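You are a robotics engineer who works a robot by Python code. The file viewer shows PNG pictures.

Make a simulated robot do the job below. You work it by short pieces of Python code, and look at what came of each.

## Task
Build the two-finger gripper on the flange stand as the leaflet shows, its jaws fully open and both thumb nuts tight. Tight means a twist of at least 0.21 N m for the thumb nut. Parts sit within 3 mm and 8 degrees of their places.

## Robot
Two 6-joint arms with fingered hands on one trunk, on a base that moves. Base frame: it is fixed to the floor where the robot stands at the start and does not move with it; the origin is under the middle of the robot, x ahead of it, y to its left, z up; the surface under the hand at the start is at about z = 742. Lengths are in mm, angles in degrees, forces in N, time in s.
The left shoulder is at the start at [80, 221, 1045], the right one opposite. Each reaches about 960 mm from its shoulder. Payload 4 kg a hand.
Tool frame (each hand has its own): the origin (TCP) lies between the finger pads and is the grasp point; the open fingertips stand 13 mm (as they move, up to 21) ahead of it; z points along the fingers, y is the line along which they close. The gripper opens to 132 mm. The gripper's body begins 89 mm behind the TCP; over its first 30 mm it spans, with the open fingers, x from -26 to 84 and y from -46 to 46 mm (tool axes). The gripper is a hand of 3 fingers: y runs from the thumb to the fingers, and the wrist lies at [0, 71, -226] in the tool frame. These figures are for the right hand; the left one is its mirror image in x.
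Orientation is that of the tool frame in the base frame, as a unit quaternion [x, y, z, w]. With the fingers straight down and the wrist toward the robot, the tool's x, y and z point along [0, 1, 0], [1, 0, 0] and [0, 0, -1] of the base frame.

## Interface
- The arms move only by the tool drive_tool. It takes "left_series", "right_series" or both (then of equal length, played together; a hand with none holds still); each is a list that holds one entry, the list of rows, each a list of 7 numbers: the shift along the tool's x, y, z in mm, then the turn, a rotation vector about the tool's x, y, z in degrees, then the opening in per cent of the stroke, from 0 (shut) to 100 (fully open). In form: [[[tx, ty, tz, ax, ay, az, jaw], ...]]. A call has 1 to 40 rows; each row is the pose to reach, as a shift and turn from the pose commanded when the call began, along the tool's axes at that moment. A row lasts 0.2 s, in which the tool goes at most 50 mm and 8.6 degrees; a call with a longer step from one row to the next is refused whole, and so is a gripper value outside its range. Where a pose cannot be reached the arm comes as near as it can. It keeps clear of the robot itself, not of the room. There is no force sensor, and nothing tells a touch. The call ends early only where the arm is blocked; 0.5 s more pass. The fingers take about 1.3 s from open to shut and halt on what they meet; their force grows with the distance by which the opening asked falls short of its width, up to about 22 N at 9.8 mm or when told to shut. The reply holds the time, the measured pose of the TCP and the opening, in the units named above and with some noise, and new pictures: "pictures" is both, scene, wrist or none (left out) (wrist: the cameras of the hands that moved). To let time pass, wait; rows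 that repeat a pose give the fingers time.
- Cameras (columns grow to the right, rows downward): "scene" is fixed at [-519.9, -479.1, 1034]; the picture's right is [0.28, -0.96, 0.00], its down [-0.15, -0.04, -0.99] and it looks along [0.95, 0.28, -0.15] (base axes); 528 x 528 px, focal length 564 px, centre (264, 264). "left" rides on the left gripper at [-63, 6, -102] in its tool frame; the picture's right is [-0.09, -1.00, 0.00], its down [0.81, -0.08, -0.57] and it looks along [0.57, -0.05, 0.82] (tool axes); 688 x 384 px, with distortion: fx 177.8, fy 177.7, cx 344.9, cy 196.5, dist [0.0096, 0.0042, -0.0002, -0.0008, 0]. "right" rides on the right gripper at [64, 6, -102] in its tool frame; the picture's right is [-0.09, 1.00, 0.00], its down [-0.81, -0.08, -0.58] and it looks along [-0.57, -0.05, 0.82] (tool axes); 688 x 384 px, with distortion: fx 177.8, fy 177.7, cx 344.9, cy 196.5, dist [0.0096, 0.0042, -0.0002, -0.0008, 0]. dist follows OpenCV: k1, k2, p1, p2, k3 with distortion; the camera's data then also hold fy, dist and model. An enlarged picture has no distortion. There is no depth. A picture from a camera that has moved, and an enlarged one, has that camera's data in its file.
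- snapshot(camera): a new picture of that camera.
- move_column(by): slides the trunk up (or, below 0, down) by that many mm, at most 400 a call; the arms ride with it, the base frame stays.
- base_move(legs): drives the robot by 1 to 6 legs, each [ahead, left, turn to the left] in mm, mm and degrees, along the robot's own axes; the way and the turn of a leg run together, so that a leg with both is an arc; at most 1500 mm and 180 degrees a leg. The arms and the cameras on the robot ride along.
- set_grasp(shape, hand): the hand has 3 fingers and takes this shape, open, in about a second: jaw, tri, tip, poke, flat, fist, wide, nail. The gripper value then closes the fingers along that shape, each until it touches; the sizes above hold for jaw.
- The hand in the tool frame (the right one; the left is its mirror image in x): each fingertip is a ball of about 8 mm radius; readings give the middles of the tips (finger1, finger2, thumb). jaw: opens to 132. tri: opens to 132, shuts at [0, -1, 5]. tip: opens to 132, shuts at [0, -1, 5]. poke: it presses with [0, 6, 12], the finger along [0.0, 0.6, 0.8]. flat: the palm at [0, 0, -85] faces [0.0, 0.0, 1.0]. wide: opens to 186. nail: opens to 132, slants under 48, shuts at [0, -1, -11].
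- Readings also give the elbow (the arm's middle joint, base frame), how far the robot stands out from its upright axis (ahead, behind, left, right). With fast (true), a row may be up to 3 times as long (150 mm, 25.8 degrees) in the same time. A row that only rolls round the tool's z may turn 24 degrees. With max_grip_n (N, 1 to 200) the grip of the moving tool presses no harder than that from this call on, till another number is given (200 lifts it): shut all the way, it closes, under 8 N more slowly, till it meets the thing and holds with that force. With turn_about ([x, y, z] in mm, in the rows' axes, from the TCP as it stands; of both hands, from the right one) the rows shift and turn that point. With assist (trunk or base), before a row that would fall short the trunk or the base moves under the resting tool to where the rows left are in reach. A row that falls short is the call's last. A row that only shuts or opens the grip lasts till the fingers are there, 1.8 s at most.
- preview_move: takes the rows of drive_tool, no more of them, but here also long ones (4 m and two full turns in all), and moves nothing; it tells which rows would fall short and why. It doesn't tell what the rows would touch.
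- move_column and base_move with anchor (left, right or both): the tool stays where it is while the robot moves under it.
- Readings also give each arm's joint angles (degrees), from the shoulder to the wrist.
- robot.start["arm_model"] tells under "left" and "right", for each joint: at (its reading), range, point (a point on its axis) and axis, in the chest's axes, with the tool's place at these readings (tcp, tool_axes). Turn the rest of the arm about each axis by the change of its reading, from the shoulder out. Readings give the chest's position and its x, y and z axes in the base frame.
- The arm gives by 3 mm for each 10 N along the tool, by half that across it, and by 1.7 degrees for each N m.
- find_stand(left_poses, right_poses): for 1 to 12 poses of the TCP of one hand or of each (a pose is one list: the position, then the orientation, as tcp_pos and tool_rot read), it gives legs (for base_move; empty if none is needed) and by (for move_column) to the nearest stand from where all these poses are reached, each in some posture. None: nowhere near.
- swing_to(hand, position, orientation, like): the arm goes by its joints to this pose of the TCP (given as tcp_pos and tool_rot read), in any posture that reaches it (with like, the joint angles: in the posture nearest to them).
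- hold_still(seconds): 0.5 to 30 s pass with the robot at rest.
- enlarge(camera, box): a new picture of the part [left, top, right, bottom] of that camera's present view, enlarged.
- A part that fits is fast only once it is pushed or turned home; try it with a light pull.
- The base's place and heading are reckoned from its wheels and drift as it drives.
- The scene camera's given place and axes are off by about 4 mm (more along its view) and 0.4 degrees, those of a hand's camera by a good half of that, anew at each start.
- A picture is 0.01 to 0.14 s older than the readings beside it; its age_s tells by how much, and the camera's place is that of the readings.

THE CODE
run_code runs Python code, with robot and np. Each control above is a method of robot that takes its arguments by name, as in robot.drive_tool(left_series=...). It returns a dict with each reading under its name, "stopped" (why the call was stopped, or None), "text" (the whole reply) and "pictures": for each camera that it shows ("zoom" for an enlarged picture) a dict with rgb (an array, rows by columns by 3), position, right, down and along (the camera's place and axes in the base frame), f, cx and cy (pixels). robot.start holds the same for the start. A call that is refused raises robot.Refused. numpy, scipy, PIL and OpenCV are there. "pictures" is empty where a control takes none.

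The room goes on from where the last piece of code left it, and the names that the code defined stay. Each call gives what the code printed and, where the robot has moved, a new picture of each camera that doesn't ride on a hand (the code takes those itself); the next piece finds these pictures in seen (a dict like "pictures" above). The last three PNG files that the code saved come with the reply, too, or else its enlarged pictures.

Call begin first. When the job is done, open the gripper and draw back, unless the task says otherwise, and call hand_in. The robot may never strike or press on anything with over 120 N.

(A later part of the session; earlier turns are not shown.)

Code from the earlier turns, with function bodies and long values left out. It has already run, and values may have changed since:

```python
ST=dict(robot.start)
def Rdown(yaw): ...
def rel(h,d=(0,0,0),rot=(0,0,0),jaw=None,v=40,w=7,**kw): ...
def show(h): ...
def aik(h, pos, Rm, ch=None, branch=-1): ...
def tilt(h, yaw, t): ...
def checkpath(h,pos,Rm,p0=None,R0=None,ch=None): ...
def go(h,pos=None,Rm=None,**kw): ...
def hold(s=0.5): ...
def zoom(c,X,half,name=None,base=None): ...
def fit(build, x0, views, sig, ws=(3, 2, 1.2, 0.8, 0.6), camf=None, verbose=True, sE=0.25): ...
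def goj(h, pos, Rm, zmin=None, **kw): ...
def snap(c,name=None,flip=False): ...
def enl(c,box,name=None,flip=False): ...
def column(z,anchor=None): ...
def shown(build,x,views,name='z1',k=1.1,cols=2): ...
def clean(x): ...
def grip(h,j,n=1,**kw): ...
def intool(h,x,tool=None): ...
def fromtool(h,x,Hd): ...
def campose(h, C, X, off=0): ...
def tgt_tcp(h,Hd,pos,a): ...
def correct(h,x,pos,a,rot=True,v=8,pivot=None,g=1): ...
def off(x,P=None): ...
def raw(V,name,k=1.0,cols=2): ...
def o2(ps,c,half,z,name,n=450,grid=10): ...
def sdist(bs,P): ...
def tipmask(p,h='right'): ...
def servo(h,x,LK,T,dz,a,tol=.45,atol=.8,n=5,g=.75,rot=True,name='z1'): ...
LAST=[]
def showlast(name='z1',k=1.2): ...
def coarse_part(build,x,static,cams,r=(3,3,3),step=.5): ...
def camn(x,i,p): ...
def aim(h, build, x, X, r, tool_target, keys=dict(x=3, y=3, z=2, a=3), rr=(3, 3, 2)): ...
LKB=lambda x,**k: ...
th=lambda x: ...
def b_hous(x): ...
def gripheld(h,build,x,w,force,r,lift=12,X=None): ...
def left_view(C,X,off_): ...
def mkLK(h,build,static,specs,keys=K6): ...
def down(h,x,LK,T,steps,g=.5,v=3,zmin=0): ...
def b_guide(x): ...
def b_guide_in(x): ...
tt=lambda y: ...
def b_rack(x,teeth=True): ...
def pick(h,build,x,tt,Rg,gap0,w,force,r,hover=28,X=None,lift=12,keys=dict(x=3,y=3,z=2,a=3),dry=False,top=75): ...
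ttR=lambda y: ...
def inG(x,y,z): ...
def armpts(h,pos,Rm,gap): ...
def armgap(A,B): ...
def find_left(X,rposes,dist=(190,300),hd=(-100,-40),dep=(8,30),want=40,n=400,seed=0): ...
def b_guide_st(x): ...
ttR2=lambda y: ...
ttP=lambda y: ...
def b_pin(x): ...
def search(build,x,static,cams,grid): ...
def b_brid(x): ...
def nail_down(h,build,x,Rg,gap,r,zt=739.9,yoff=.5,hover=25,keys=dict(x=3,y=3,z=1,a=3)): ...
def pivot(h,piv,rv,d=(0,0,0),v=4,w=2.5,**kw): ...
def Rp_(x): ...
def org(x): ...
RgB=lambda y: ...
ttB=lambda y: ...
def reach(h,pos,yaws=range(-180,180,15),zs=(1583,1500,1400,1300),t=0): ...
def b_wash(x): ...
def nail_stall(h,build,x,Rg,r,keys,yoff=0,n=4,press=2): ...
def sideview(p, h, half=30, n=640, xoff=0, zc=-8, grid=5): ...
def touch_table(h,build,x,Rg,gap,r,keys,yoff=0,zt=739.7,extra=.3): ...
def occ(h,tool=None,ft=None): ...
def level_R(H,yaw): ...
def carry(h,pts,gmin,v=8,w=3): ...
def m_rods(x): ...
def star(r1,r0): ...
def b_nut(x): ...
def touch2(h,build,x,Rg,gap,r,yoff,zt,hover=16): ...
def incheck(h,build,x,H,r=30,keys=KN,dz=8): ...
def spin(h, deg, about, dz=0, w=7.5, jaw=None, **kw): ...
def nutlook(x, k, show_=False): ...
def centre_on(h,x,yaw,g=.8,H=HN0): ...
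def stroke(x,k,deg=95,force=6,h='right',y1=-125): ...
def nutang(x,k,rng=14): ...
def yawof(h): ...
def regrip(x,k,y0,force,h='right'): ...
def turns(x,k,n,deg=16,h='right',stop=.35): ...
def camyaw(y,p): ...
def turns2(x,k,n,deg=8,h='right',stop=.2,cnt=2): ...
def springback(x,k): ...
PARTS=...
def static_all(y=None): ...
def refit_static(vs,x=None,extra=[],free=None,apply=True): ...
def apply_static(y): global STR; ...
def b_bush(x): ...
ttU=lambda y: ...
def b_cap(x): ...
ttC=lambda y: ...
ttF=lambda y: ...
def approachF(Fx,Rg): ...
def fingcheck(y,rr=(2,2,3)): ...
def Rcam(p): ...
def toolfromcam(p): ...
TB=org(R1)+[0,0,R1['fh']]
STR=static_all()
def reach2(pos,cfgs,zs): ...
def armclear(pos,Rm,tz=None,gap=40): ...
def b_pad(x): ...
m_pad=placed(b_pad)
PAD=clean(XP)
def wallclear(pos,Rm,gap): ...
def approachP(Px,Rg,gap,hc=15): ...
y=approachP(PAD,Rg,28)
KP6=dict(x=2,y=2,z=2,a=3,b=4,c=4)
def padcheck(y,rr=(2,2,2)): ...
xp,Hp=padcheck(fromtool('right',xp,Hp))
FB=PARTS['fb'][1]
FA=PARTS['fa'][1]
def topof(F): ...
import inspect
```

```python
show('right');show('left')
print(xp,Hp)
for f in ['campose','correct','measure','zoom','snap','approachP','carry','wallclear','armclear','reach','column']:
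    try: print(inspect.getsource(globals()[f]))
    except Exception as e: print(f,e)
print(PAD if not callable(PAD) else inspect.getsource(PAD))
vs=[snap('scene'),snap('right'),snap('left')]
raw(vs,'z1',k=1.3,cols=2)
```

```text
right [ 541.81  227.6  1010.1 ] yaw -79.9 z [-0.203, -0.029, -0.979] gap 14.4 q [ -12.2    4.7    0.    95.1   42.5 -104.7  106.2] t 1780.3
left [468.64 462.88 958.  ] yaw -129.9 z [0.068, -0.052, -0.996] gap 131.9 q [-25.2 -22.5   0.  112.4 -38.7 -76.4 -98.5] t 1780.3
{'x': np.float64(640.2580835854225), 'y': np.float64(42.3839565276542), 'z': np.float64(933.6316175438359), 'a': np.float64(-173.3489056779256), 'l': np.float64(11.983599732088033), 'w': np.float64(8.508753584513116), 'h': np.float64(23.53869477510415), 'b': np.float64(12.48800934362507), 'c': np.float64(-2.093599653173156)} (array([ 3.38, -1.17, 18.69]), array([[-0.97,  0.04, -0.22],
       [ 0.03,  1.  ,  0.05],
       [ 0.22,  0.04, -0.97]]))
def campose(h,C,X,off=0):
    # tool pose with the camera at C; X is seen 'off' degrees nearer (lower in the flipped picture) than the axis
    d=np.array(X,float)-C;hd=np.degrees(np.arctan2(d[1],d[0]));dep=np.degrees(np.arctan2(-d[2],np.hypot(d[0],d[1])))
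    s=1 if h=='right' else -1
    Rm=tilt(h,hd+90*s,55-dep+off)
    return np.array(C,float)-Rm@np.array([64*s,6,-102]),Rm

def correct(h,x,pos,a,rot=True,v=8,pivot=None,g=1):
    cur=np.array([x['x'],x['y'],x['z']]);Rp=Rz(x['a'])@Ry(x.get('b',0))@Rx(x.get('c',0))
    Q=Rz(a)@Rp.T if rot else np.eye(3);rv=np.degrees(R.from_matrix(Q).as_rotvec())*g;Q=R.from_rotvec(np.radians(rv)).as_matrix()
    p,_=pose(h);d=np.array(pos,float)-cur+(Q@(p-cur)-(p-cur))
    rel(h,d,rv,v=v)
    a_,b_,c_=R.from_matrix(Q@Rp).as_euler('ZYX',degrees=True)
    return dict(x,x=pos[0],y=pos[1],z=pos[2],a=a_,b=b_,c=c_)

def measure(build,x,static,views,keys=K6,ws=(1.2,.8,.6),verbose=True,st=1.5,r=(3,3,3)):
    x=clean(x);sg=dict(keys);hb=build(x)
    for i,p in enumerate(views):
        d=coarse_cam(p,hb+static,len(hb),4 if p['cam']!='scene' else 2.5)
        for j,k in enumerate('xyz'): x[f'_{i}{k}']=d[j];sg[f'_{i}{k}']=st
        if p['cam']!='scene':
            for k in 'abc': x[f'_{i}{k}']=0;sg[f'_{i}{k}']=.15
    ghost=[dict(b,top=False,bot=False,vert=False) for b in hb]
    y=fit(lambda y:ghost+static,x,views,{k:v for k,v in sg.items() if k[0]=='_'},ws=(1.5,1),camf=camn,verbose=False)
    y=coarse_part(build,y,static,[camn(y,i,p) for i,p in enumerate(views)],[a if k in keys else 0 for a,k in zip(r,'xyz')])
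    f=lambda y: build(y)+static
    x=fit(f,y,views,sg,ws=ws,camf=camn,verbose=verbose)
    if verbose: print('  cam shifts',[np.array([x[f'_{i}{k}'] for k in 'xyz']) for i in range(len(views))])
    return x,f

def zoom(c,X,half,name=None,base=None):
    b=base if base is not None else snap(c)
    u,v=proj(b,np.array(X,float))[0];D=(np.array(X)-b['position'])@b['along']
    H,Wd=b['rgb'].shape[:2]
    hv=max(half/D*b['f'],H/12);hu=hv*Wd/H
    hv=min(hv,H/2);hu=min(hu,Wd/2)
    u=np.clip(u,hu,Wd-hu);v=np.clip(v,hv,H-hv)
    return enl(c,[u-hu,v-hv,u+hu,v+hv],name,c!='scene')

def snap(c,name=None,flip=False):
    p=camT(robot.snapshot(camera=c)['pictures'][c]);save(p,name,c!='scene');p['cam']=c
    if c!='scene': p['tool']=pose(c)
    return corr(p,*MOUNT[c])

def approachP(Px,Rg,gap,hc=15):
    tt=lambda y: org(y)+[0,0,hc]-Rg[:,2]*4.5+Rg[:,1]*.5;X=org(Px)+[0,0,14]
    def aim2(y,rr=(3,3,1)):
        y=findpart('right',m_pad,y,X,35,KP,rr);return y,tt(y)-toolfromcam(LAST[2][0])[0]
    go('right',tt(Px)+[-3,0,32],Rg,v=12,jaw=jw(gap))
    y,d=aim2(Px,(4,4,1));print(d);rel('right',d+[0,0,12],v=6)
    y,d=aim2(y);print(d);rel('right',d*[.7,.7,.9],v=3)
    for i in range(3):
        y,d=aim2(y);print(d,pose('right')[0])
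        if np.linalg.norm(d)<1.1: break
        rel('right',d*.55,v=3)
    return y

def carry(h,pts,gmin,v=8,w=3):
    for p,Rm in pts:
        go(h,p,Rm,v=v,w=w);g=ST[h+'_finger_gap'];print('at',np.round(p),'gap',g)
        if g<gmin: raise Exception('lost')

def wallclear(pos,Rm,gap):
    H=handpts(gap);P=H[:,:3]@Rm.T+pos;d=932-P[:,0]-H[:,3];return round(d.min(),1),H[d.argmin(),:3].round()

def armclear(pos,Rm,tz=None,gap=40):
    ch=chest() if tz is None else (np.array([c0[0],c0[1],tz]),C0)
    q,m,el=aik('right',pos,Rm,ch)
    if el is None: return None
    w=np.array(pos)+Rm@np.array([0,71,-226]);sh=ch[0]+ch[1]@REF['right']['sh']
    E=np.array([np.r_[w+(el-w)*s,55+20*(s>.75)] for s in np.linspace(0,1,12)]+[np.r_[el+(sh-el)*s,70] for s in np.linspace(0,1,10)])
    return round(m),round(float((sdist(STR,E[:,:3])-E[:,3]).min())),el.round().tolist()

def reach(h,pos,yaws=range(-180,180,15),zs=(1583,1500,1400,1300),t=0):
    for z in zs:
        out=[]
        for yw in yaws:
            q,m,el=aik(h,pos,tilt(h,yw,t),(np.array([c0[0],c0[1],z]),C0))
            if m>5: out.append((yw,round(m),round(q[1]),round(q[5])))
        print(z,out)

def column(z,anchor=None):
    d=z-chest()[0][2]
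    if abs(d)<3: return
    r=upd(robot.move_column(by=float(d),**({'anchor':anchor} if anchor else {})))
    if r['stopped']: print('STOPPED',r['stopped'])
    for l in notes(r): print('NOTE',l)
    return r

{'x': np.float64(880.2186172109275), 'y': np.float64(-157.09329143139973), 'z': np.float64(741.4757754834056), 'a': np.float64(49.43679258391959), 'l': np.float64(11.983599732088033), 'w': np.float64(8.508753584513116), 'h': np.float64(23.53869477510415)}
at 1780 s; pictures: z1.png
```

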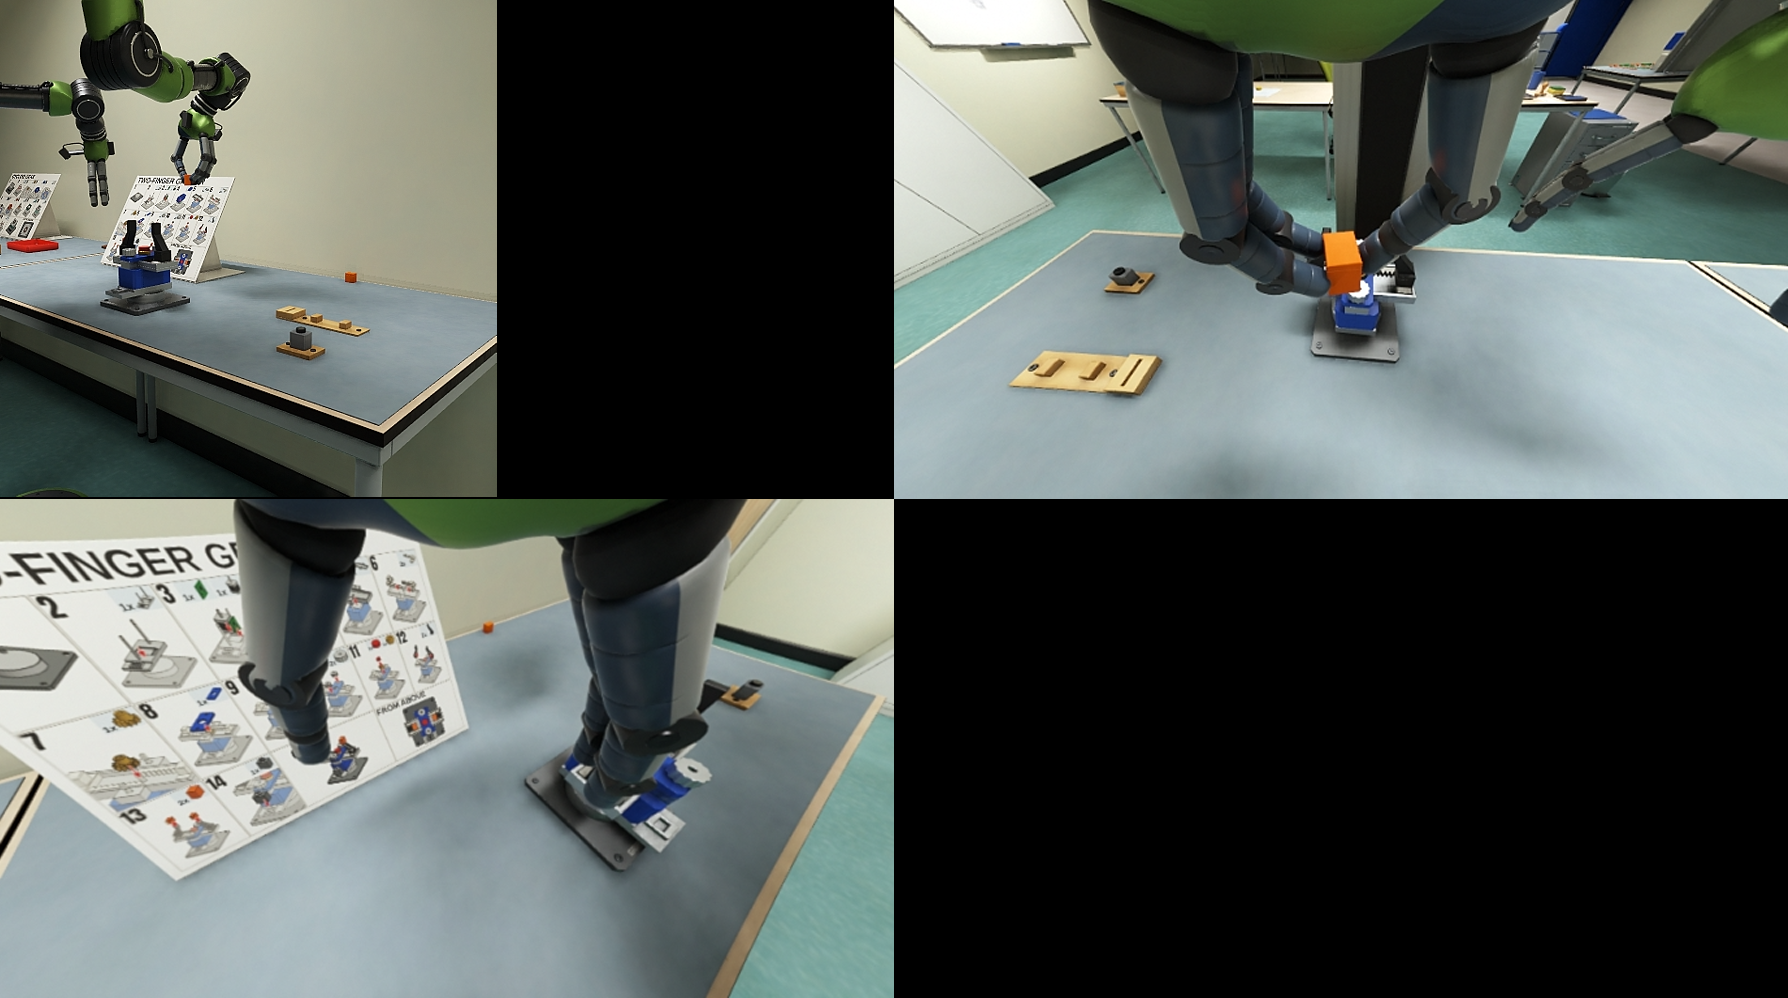

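```python
b=snap('left')
# flipped picture coordinates -> raw
def fz(u,v,h): 
    U,V=688-u,384-v
    return enl('left',[U-h*688/384,V-h,U+h*688/384,V+h],None,True)
print(b['rgb'].shape)
z1=fz(165/1.3+20,(828-499)/1.3-8,40);z2=fz(425/1.3,(718-499)/1.3,34)
raw([z1,z2],'z1',k=1.35,cols=2)
xp=fromtool('right',xp,Hp);xp,Hp=padcheck(xp);print(xp);showlast('z2',1.35)
```

```text
(384, 688, 3)
fit {'x': (541.76, 0.74), 'y': (231.44, 0.32), 'z': (992.07, 0.8), 'a': (-168.14, 0.88), 'b': (0.28, 1.0), 'c': (-1.26, 0.99)} n [70] med [0.07]
in hand [ 3.22 -1.58 19.24] [-0.21  0.02 -0.98] [-0.98  0.03  0.21] 14.4
{'x': np.float64(541.7582677196215), 'y': np.float64(231.44362844500512), 'z': np.float64(992.0715545034038), 'a': np.float64(-168.1425508011172), 'l': np.float64(11.983599732088033), 'w': np.float64(8.508753584513116), 'h': np.float64(23.53869477510415), 'b': np.float64(0.27878119820175373), 'c': np.float64(-1.2612386146536452)}
at 1780 s; pictures: z1.png, z2.png
```

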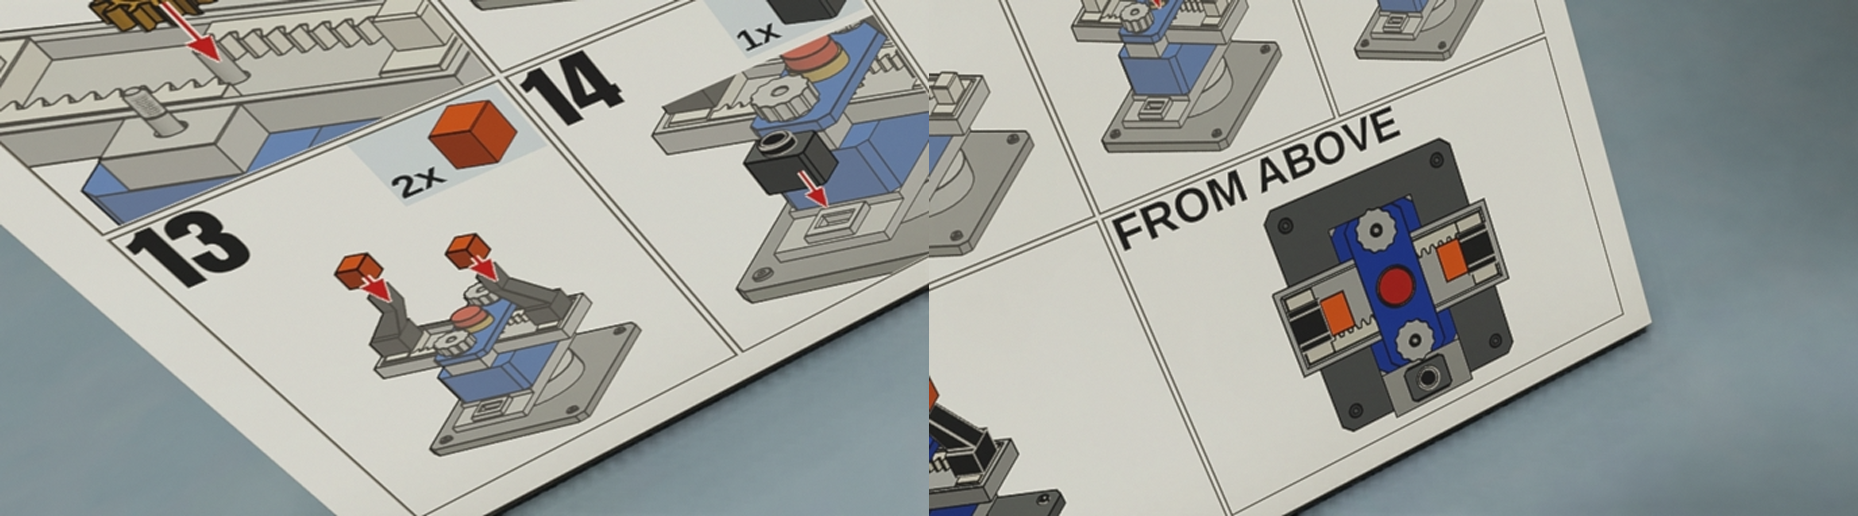

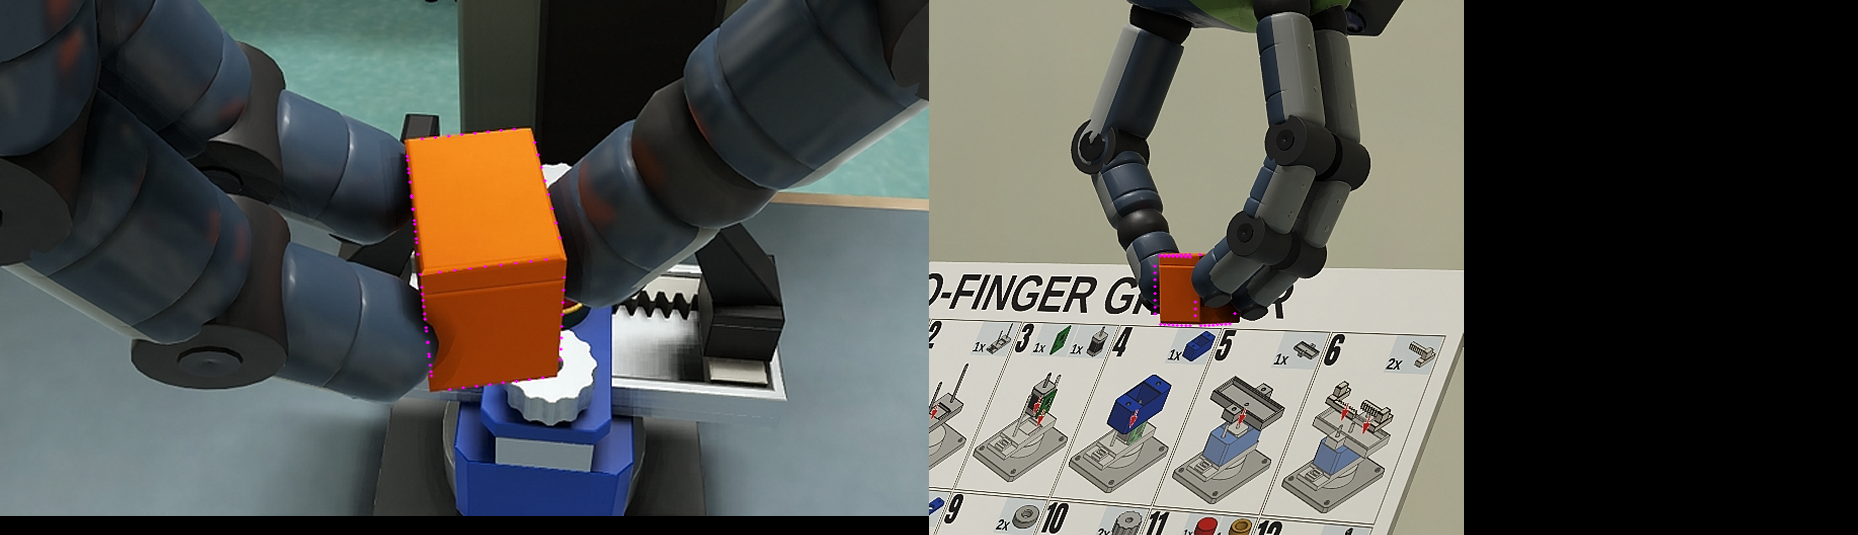

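```python
print(TB)
TFB=topof(FB);TFA=topof(FA)
for C,X,o in [([322,488,903],TB+[0,0,15],-15),([322,488,915],TFB+[0,0,-30],-15),([330,470,915],TFB+[0,0,-30],-15),([305,450,935],inG(0,0,30),-8)]:
    p,Rm=campose('left',np.array(C,float),X,o);q,m,el=aik('left',p,Rm);print(p.round(),m,q.round(),checkpath('left',p,Rm)[:2])
    A=armpts('left',p,Rm,132)
    for dz in (60,0):
        pr,Rr=tgt_tcp('right',Hp,TFB+[0,0,-19.5+dz],180)
        print('  gap to right',round(armgap(A,armpts('right',pr,Rr,17))),'static',round((sdist(STR,A[:,:3])-A[:,3]).min()),yawof(Rr),aik('right',pr,Rr)[1])
```

```text
[418.67 304.21 841.57]
[376. 399. 842.] 31.339820211169823 [-40. -35.   0.  93. -58. -32. -59.] (np.float64(31.3), np.float64(3.6))
Traceback (most recent call last):
  File "code249", line 8, in <module>
    print('  gap to right',round(armgap(A,armpts('right',pr,Rr,17))),'static',round((sdist(STR,A[:,:3])-A[:,3]).min()),yawof(Rr),aik('right',pr,Rr)[1])
                                                                                                                       ~~~~~^^^^
  File "code184", line 14, in yawof
    Rc=pose(h)[1];return np.degrees(np.arctan2(Rc[1,1],Rc[0,1]))
       ~~~~^^^
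  File "code12", line 5, in pose
    return toT(ST[h+'_tcp_pos']),G.T@R.from_quat(ST[h+'_tool_rot']).as_matrix()
                  ~^~~~~~~~~~~
numpy._core._exceptions._UFuncNoLoopError: ufunc 'add' did not contain a loop with signature matching types (dtype('float64'), dtype('<U8')) -> None
at 1780 s; pictures: none, as the robot has not moved
```

```python
yw_=lambda Rc: round(float(np.degrees(np.arctan2(Rc[1,1],Rc[0,1]))),1)
for C,X,o in [([322,488,903],TB+[0,0,15],-15),([322,488,915],TFB+[0,0,-50],-15),([330,470,915],TFB+[0,0,-50],-15),([305,450,935],inG(0,0,30),-8)]:
    p,Rm=campose('left',np.array(C,float),X,o);q,m,el=aik('left',p,Rm);print(p.round(),m,q.round(),checkpath('left',p,Rm)[:2])
    A=armpts('left',p,Rm,132)
    for dz in (60,0):
        pr,Rr=tgt_tcp('right',Hp,TFB+[0,0,-19.5+dz],180)
        print('  gap to right',round(armgap(A,armpts('right',pr,Rr,17))),'static',round((sdist(STR,A[:,:3])-A[:,3]).min()),yw_(Rr),aik('right',pr,Rr)[1], 'right-static',round((sdist([b for k in PARTS if k!='fb' for b in PARTS[k][0](PARTS[k][1])],armpts('right',pr,Rr,17)[:,:3])-armpts('right',pr,Rr,17)[:,3]).min()))
```

```text
[376. 399. 842.] 31.339820211169823 [-40. -35.   0.  93. -58. -32. -59.] (np.float64(31.3), np.float64(3.6))
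  gap to right 97 static 73 -91.8 30.919477295642935 right-static 71
  gap to right 83 static 73 -91.8 38.56880144165305 right-static 37
[373. 396. 856.] 29.681644176022687 [-38. -36.   0.  96. -56. -30. -63.] (np.float64(29.7), np.float64(3.5))
  gap to right 93 static 79 -91.8 30.919477295642935 right-static 71
  gap to right 84 static 79 -91.8 38.56880144165305 right-static 37
[380. 379. 854.] 32.22239438170281 [-44. -34.   0.  96. -55. -36. -62.] (np.float64(32.2), np.float64(3.1))
  gap to right 75 static 66 -91.8 30.919477295642935 right-static 71
  gap to right 63 static 66 -91.8 38.56880144165305 right-static 37
[360. 361. 875.] 30.78834957132254 [-61. -35.   0. 100. -55. -52. -50.] (np.float64(30.8), np.float64(3.2))
  gap to right 71 static 71 -91.8 30.919477295642935 right-static 71
  gap to right 69 static 71 -91.8 38.56880144165305 right-static 37
at 1780 s; pictures: none, as the robot has not moved
```

```python
left_view([322,488,903],TB+[0,0,15],-15)
pr,Rr=tgt_tcp('right',Hp,TFB+[0,0,75],180)
go('right',pr,Rr,v=12,w=3);show('right')
xp=fromtool('right',xp,Hp)
vs=[zoom('left',org(xp)+[0,0,5],22),zoom('left',TFB+[0,0,20],70),zoom('right',TFB,40),snap('left')]
shown(m_pad,clean(xp),vs,'z1',k=1.3)
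```

```text
left [376.91 396.44 841.7 ] yaw -152.5 z [0.215, -0.412, -0.886] gap 131.9 q [-41.4 -34.4   0.   93.3 -58.5 -33.3 -57.9] t 1782.6
right [ 417.26  285.21 1013.  ] yaw -91.5 z [-0.207, -0.011, -0.978] gap 15.1 q [-27.5 -12.5   0.  113.4  38.9 -88.5 127.3] t 1785.7
at 1786 s; pictures: scene, z1.png
```

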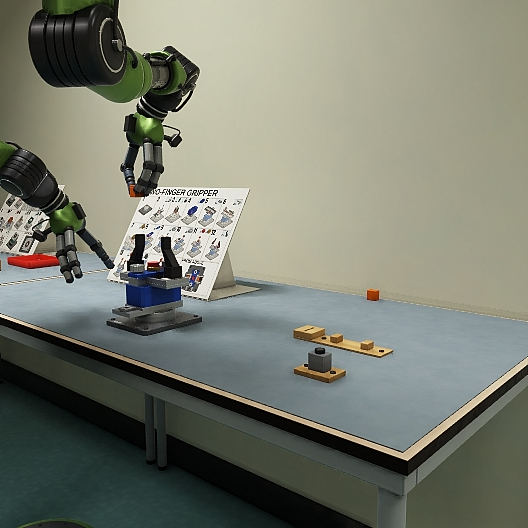

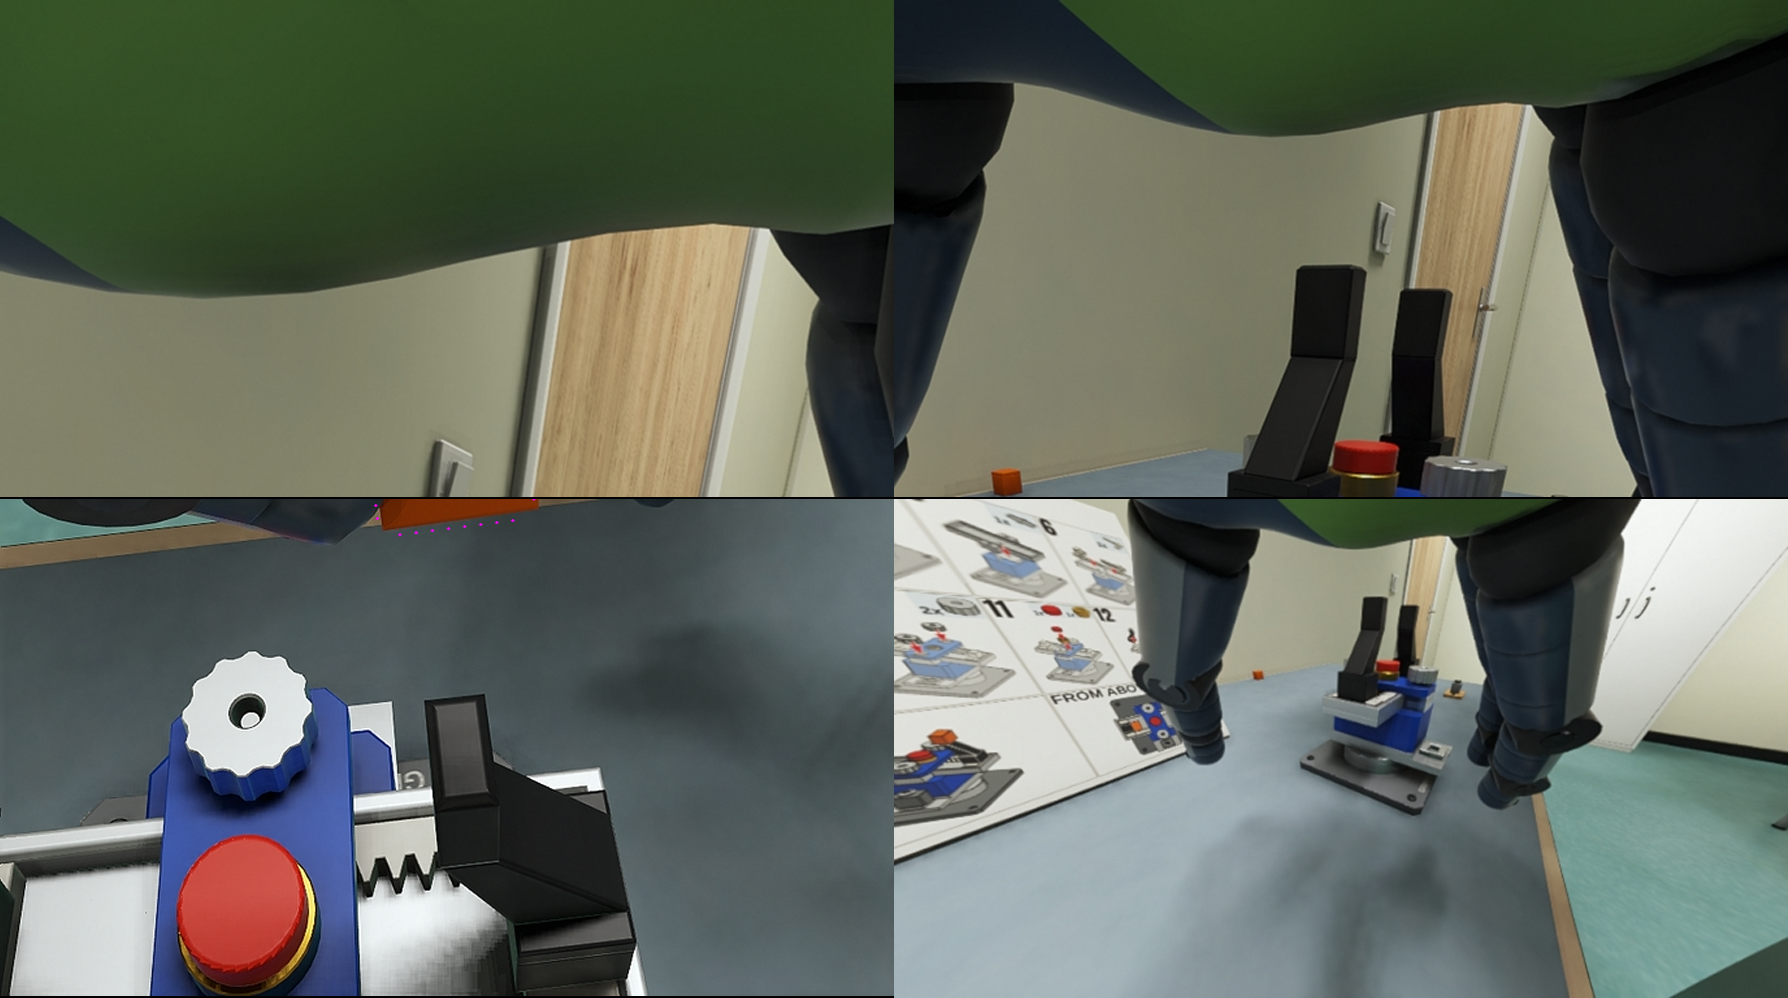

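```python
out=[]
X=TFB+[0,0,70]
RA=[armpts('right',*tgt_tcp('right',Hp,TFB+[0,0,dz],180),17) for dz in (75,-19)]
for hd in (-100,-90,-80,-70,-60,-50,-40):
  for D in (200,230,260):
    for cz in (860,880,900):
      for tl in (45,52,60):
        C=np.r_[TFB[:2]-D*np.array([np.cos(np.radians(hd)),np.sin(np.radians(hd))]),cz]
        Rm=tilt('left',hd-90,tl);p=C-Rm@np.array([-64,6,-102]);q,m,el=aik('left',p,Rm)
        if m<10: continue
        A=armpts('left',p,Rm,132);g=min(armgap(A,B) for B in RA);g2=(sdist(STR,A[:,:3])-A[:,3]).min();zl=(A[:,2]-A[:,3]).min()
        cp=checkpath('left',p,Rm)
        if min(g,g2)>35 and zl>775 and cp[0]>3 and cp[1]<15: out.append((hd,D,cz,tl,round(m),round(g),round(g2),round(zl),round(q[5]),round(A[:,0].max())))
for o in out: print(o)
```

```text
(-60, 200, 860, 45, 34, 83, 55, 814, -31, 449)
(-60, 200, 860, 52, 34, 90, 58, 828, -29, 451)
(-60, 200, 860, 60, 30, 86, 62, 844, -29, 451)
(-60, 200, 880, 45, 32, 79, 60, 834, -31, 449)
(-60, 200, 880, 52, 31, 85, 63, 848, -28, 451)
(-60, 200, 880, 60, 30, 77, 70, 864, -27, 451)
(-60, 200, 900, 45, 30, 78, 66, 854, -31, 449)
(-60, 200, 900, 52, 29, 74, 70, 868, -28, 451)
(-60, 200, 900, 60, 28, 65, 78, 884, -26, 451)
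(-60, 230, 860, 45, 31, 112, 75, 814, -25, 434)
(-60, 230, 860, 52, 27, 111, 75, 828, -21, 436)
(-60, 230, 880, 45, 29, 109, 77, 834, -25, 434)
(-60, 230, 880, 52, 28, 103, 80, 848, -19, 436)
(-60, 230, 900, 45, 27, 103, 83, 854, -25, 434)
(-60, 230, 900, 52, 26, 94, 90, 868, -17, 436)
(-50, 200, 860, 45, 30, 90, 47, 814, -60, 430)
(-50, 200, 860, 52, 25, 93, 49, 828, -64, 432)
(-50, 200, 860, 60, 17, 83, 54, 844, -70, 432)
(-50, 200, 880, 45, 30, 87, 51, 834, -61, 430)
(-50, 200, 880, 52, 25, 82, 54, 848, -65, 432)
(-50, 200, 880, 60, 17, 76, 61, 864, -71, 432)
(-50, 200, 900, 45, 30, 82, 57, 854, -63, 430)
(-50, 200, 900, 52, 25, 75, 61, 868, -66, 432)
(-50, 200, 900, 60, 17, 65, 71, 884, -72, 432)
(-50, 230, 860, 45, 19, 119, 74, 814, -68, 411)
(-50, 230, 880, 45, 19, 113, 80, 834, -69, 411)
(-50, 230, 900, 45, 19, 105, 85, 854, -71, 411)
(-40, 200, 860, 45, 16, 97, 41, 814, -78, 410)
(-40, 200, 860, 52, 10, 90, 40, 828, -82, 412)
(-40, 200, 880, 45, 16, 88, 43, 834, -80, 410)
(-40, 200, 880, 52, 10, 79, 46, 848, -84, 412)
(-40, 200, 900, 45, 16, 78, 48, 854, -82, 410)
(-40, 200, 900, 52, 10, 71, 52, 868, -86, 412)
at 1786 s; pictures: none, as the robot has not moved
```

```python
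def leftpose(Xc,hd,D,cz,tl):
    C=np.r_[np.array(Xc)[:2]-D*np.array([np.cos(np.radians(hd)),np.sin(np.radians(hd))]),cz]
    Rm=tilt('left',hd-90,tl);return C-Rm@np.array([-64,6,-102]),Rm
go('left',*leftpose(TFB,-60,200,860,52),v=15);show('left')
rel('right',[0,0,-30],v=8)
xp=fromtool('right',xp,Hp)
vs=[zoom('left',org(xp)+[0,0,5],22),zoom('left',TFB+[0,0,20],70),zoom('right',TFB+[0,0,20],50),snap('left')]
raw(vs,'z1',k=1.3)
```

```text
left [383.49 358.4  848.3 ] yaw -150.0 z [0.391, -0.682, -0.618] gap 131.9 q [ -47.5  -32.7    0.    80.4 -106.1  -30.6    9.4] t 1787.1
at 1789 s; pictures: scene, z1.png
```

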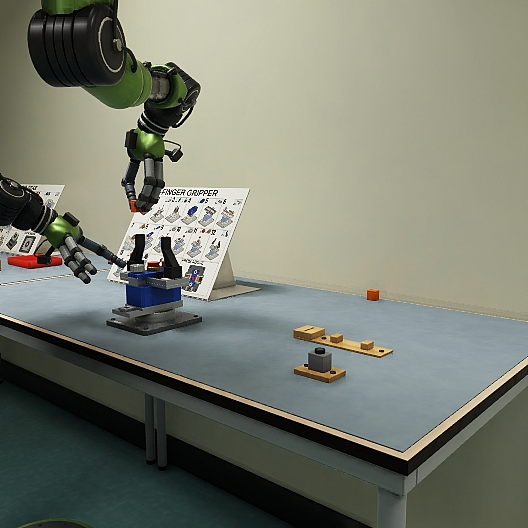

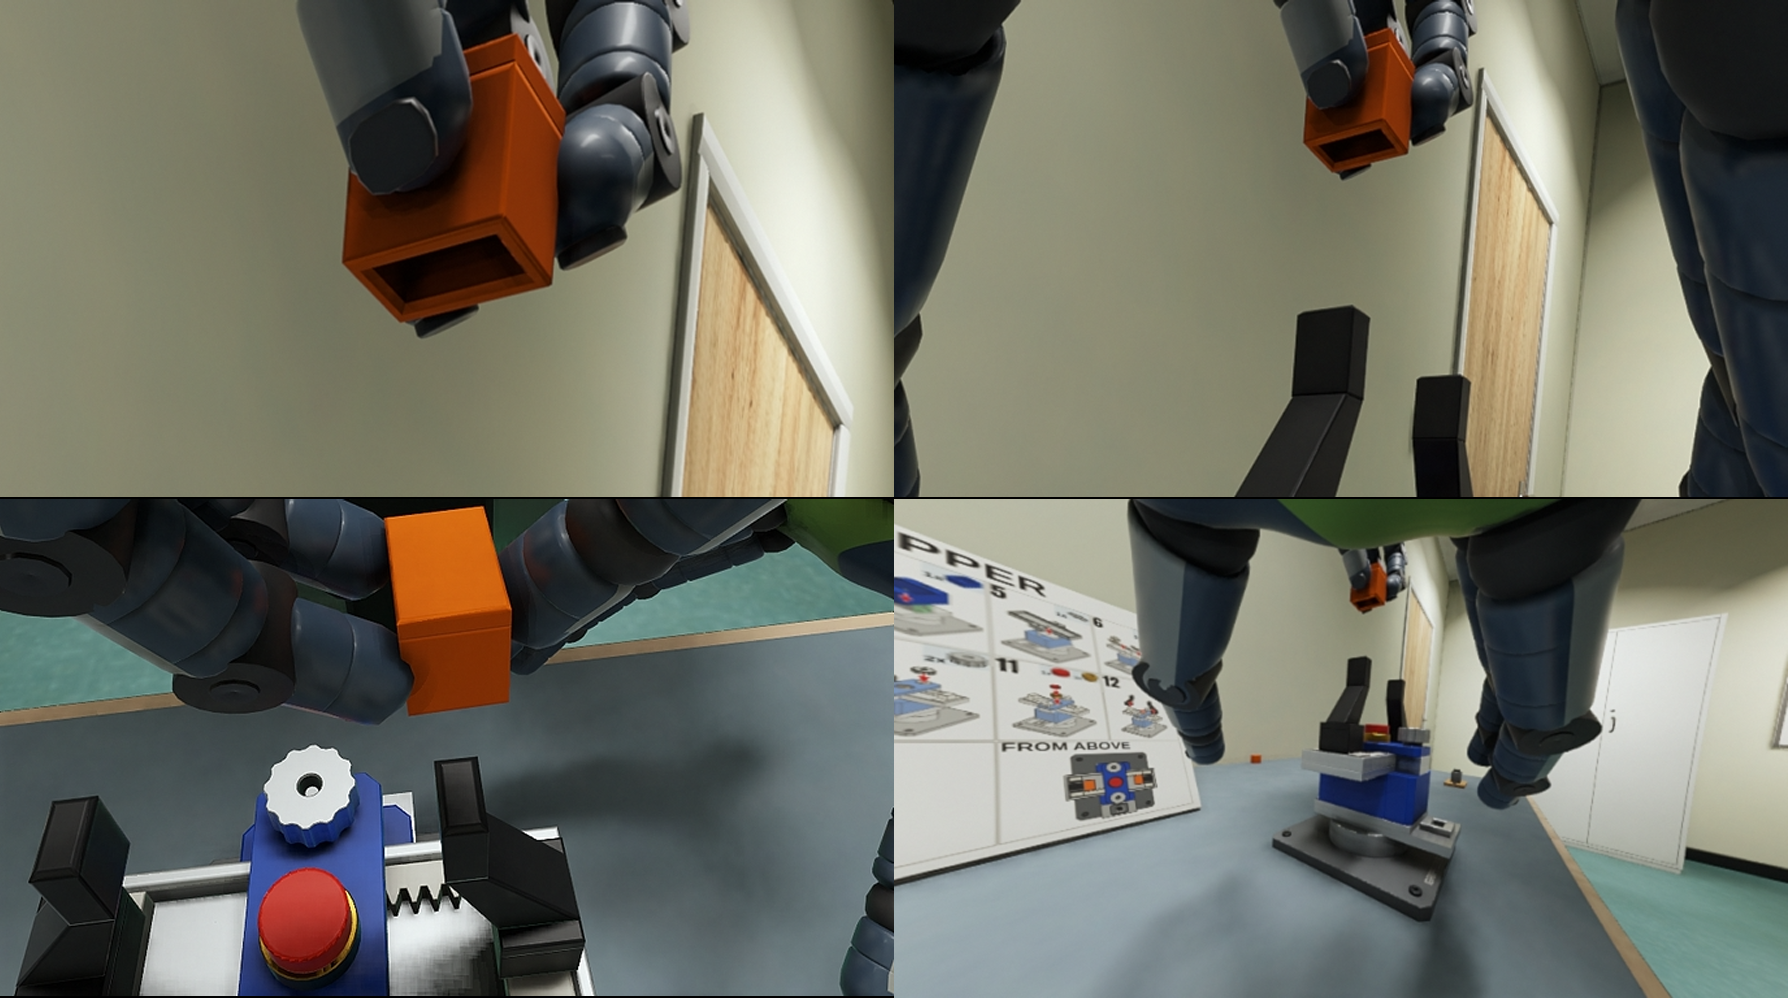

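```python
print(KP6, FB)
def mkLKp(TF,st):
    return mkLK('right',m_pad,st,[('right',lambda o:(o+[0,0,12]+TF+[0,0,-15])/2,45),('left',lambda o:(o+[0,0,12]+TF+[0,0,-15])/2,50),('scene',lambda o:(o+TF)/2+[0,0,-10],60)],KP6)
LKp=mkLKp(TFB,STR)
xp,f,vs=LKp(xp,verbose=True);print(off(xp,TFB));showlast('z1',1.3)
v=zoom('left',org(xp)+[0,0,5],22)
o2([camn(xp,1,v)],org(xp)[:2],18,xp['z'],'z2',n=700,grid=5)
```

```text
{'x': 2, 'y': 2, 'z': 2, 'a': 3, 'b': 4, 'c': 4} {'x': np.float64(418.65297445378457), 'y': np.float64(304.43793818581855), 'x2': np.float64(535.0230657717518), 'y2': np.float64(-178.35679503056645), 'z': np.float64(841.89025068337), 'a': np.float64(179.42140253874229), 'bl': np.float64(13.971159350240747), 'bw': np.float64(10.960882580411502), 'bh': np.float64(21.93868155339257), 'tl': np.float64(8.853029321938127), 'tw': np.float64(5.019373714042694), 'ty_': np.float64(18.874891672679215), 't0': np.float64(54.16960336504113), 't1': np.float64(77.26418821744733), 'b': np.float64(-0.3208404565295496), 'c': np.float64(-0.3770295661898558)}
fit {'x': (416.39, 0.32), 'y': (284.28, 0.32), 'z': (964.5, 0.2), 'a': (-179.27, 1.09), 'b': (-0.0, 0.79), 'c': (-0.74, 0.88)} n [702, 116, 664] med [0.16, 0.1, 0.17]
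  cam shifts [array([ 0.05, -1.77, -1.29]), array([-0.51, -0.51, -0.72]), array([-0.32, -1.04,  0.08])]
(array([-2.5 , -0.77, 45.47]), array([-179.27,   -0.  ,   -0.74]))
at 1789 s; pictures: z1.png, z2.png
```

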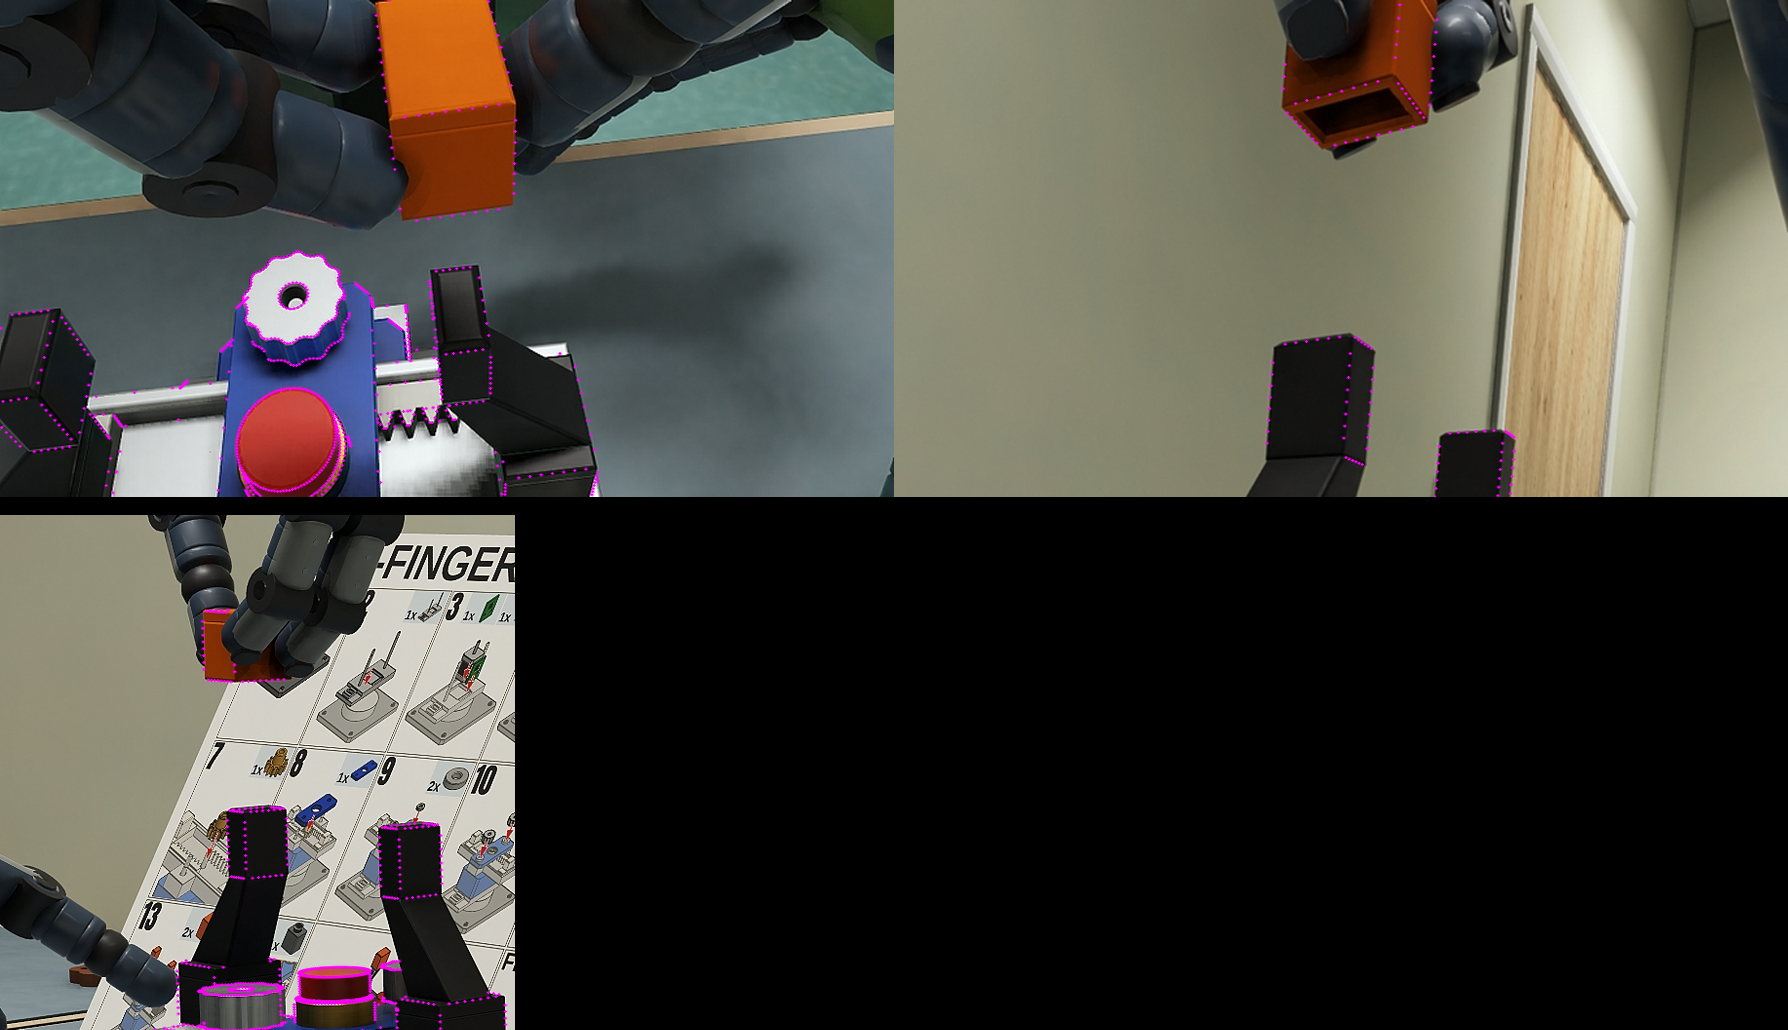

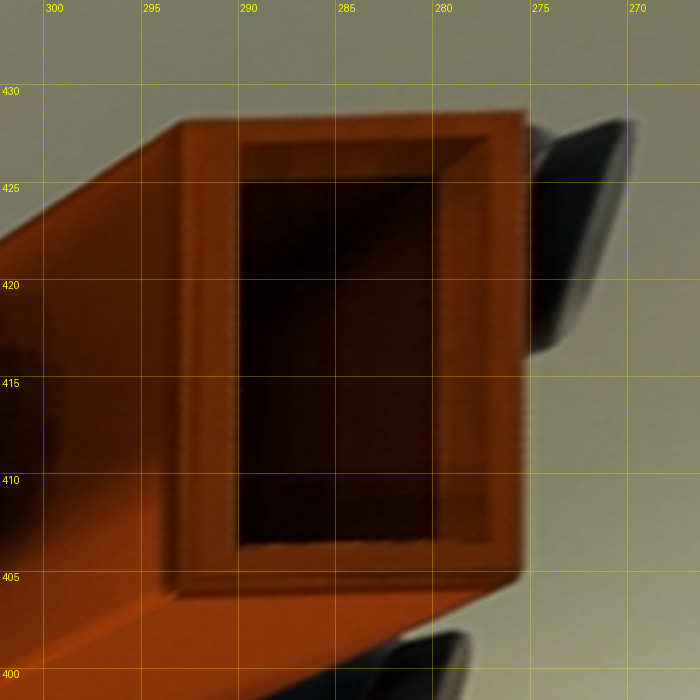

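```python
xp=correct('right',xp,TFB+[0,0,14],179.4,v=8,g=.8)
xp,f,vs=LKp(xp);print(off(xp,TFB))
xp=servo('right',xp,LKp,TFB,4,179.4,tol=.4,atol=1.0,g=.6);showlast('z1',1.3);show('right')
```

```text
(array([ 0.51,  0.17, 15.64]), array([178.92,   0.45,   0.07]))
servo [1.17 0.58 3.17] [178.66   0.83   0.  ]
servo [-0.17 -0.2   3.59] [179.16   0.35  -0.18]
right [418.61 284.39 941.4 ] yaw -92.3 z [-0.214, -0.017, -0.977] gap 15.4 q [-27.6 -11.8   0.  100.9  39.  -79.2 120.9] t 1791.6
at 1792 s; pictures: scene, z1.png
```

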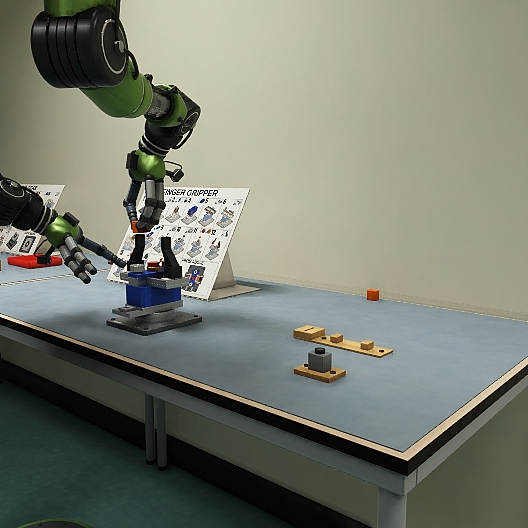

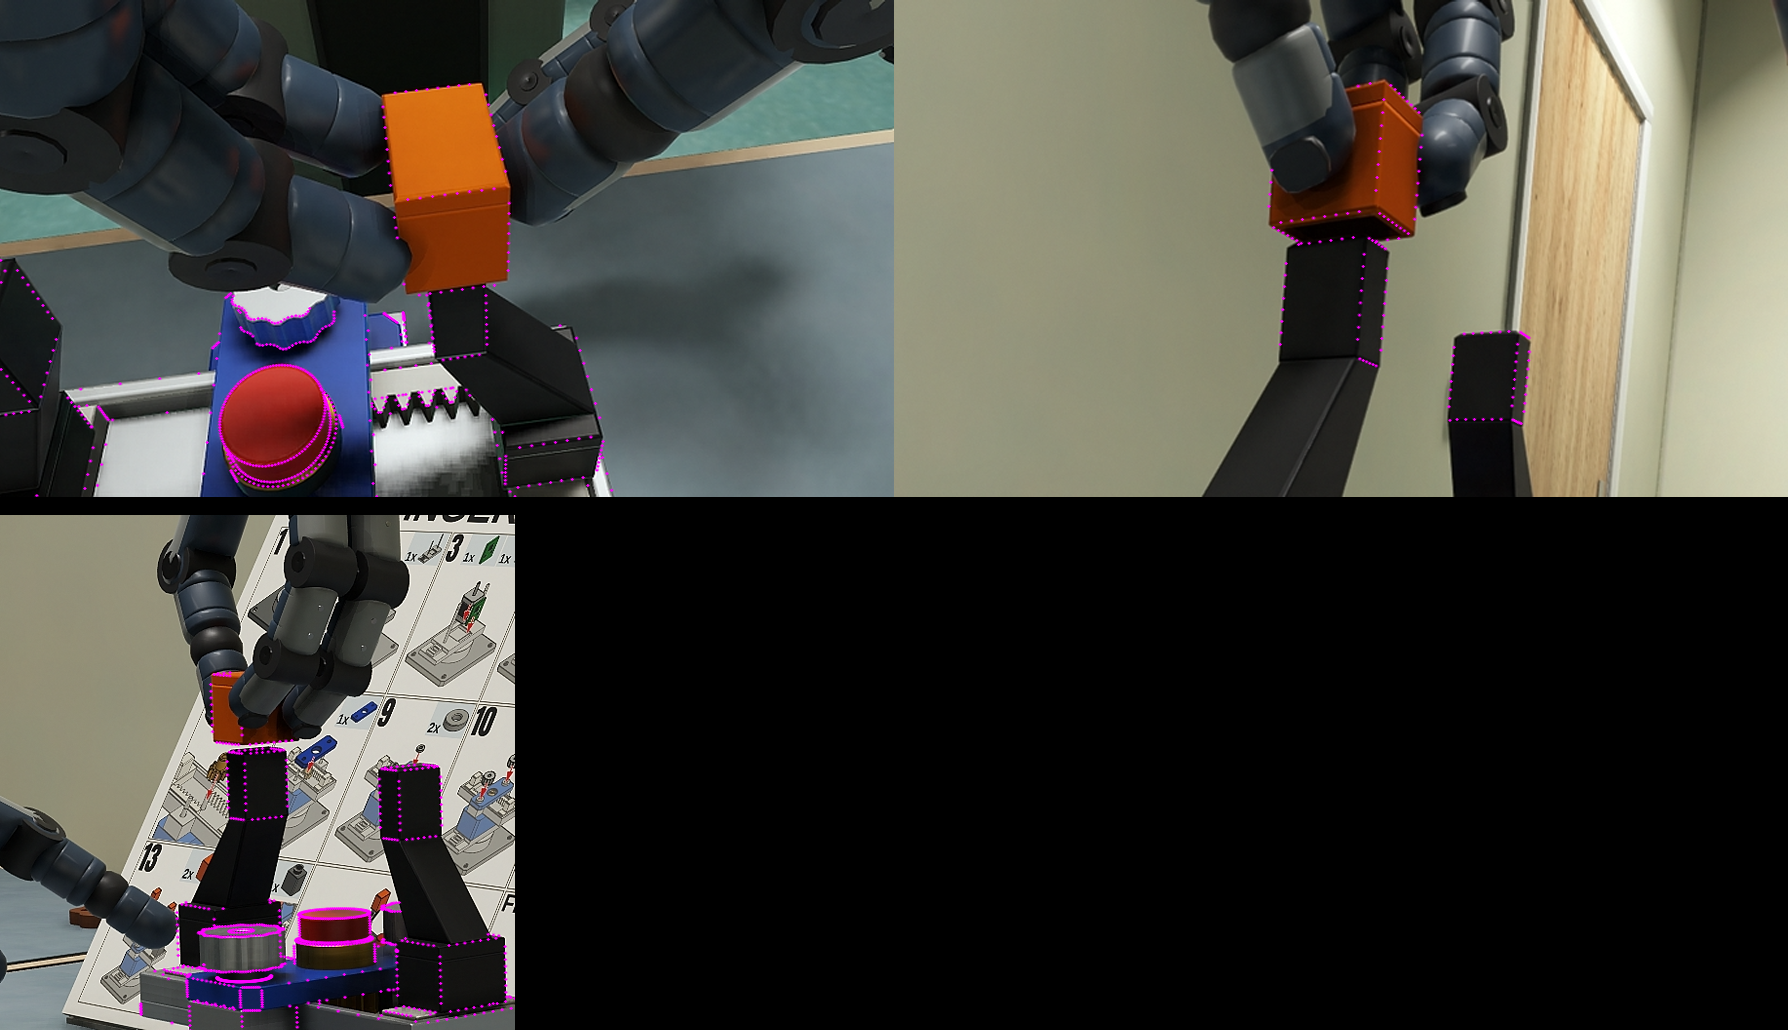

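```python
xp=down('right',xp,LKp,TFB,[3,3,3,3,3,3],zmin=-21,g=.4);showlast('z1',1.3)
```

```text
down 3 [ 0.13 -0.32  0.32] [179.51   0.53   0.39] tcp [419.45 285.21 939.1 ] gap 15.4
down 3 [-0.4  -0.1  -2.54] [179.34   0.88   0.49] tcp [418.9  285.94 935.3 ] gap 15.4
down 3 [-0.23 -0.04 -6.02] [179.24   0.43   0.71] tcp [419.19 284.32 931.7 ] gap 14.9
down 3 [-0.04  0.09 -8.61] [179.42   0.32   0.88] tcp [419.39 285.83 929.2 ] gap 14.9
down 3 [ -0.31  -0.07 -12.3 ] [179.57   0.18   0.87] tcp [418.87 286.26 926.2 ] gap 14.9
down 3 [ -0.41  -0.18 -14.05] [179.43   0.17   0.88] tcp [419.75 285.01 923.9 ] gap 14.9
at 1797 s; pictures: scene, z1.png
```

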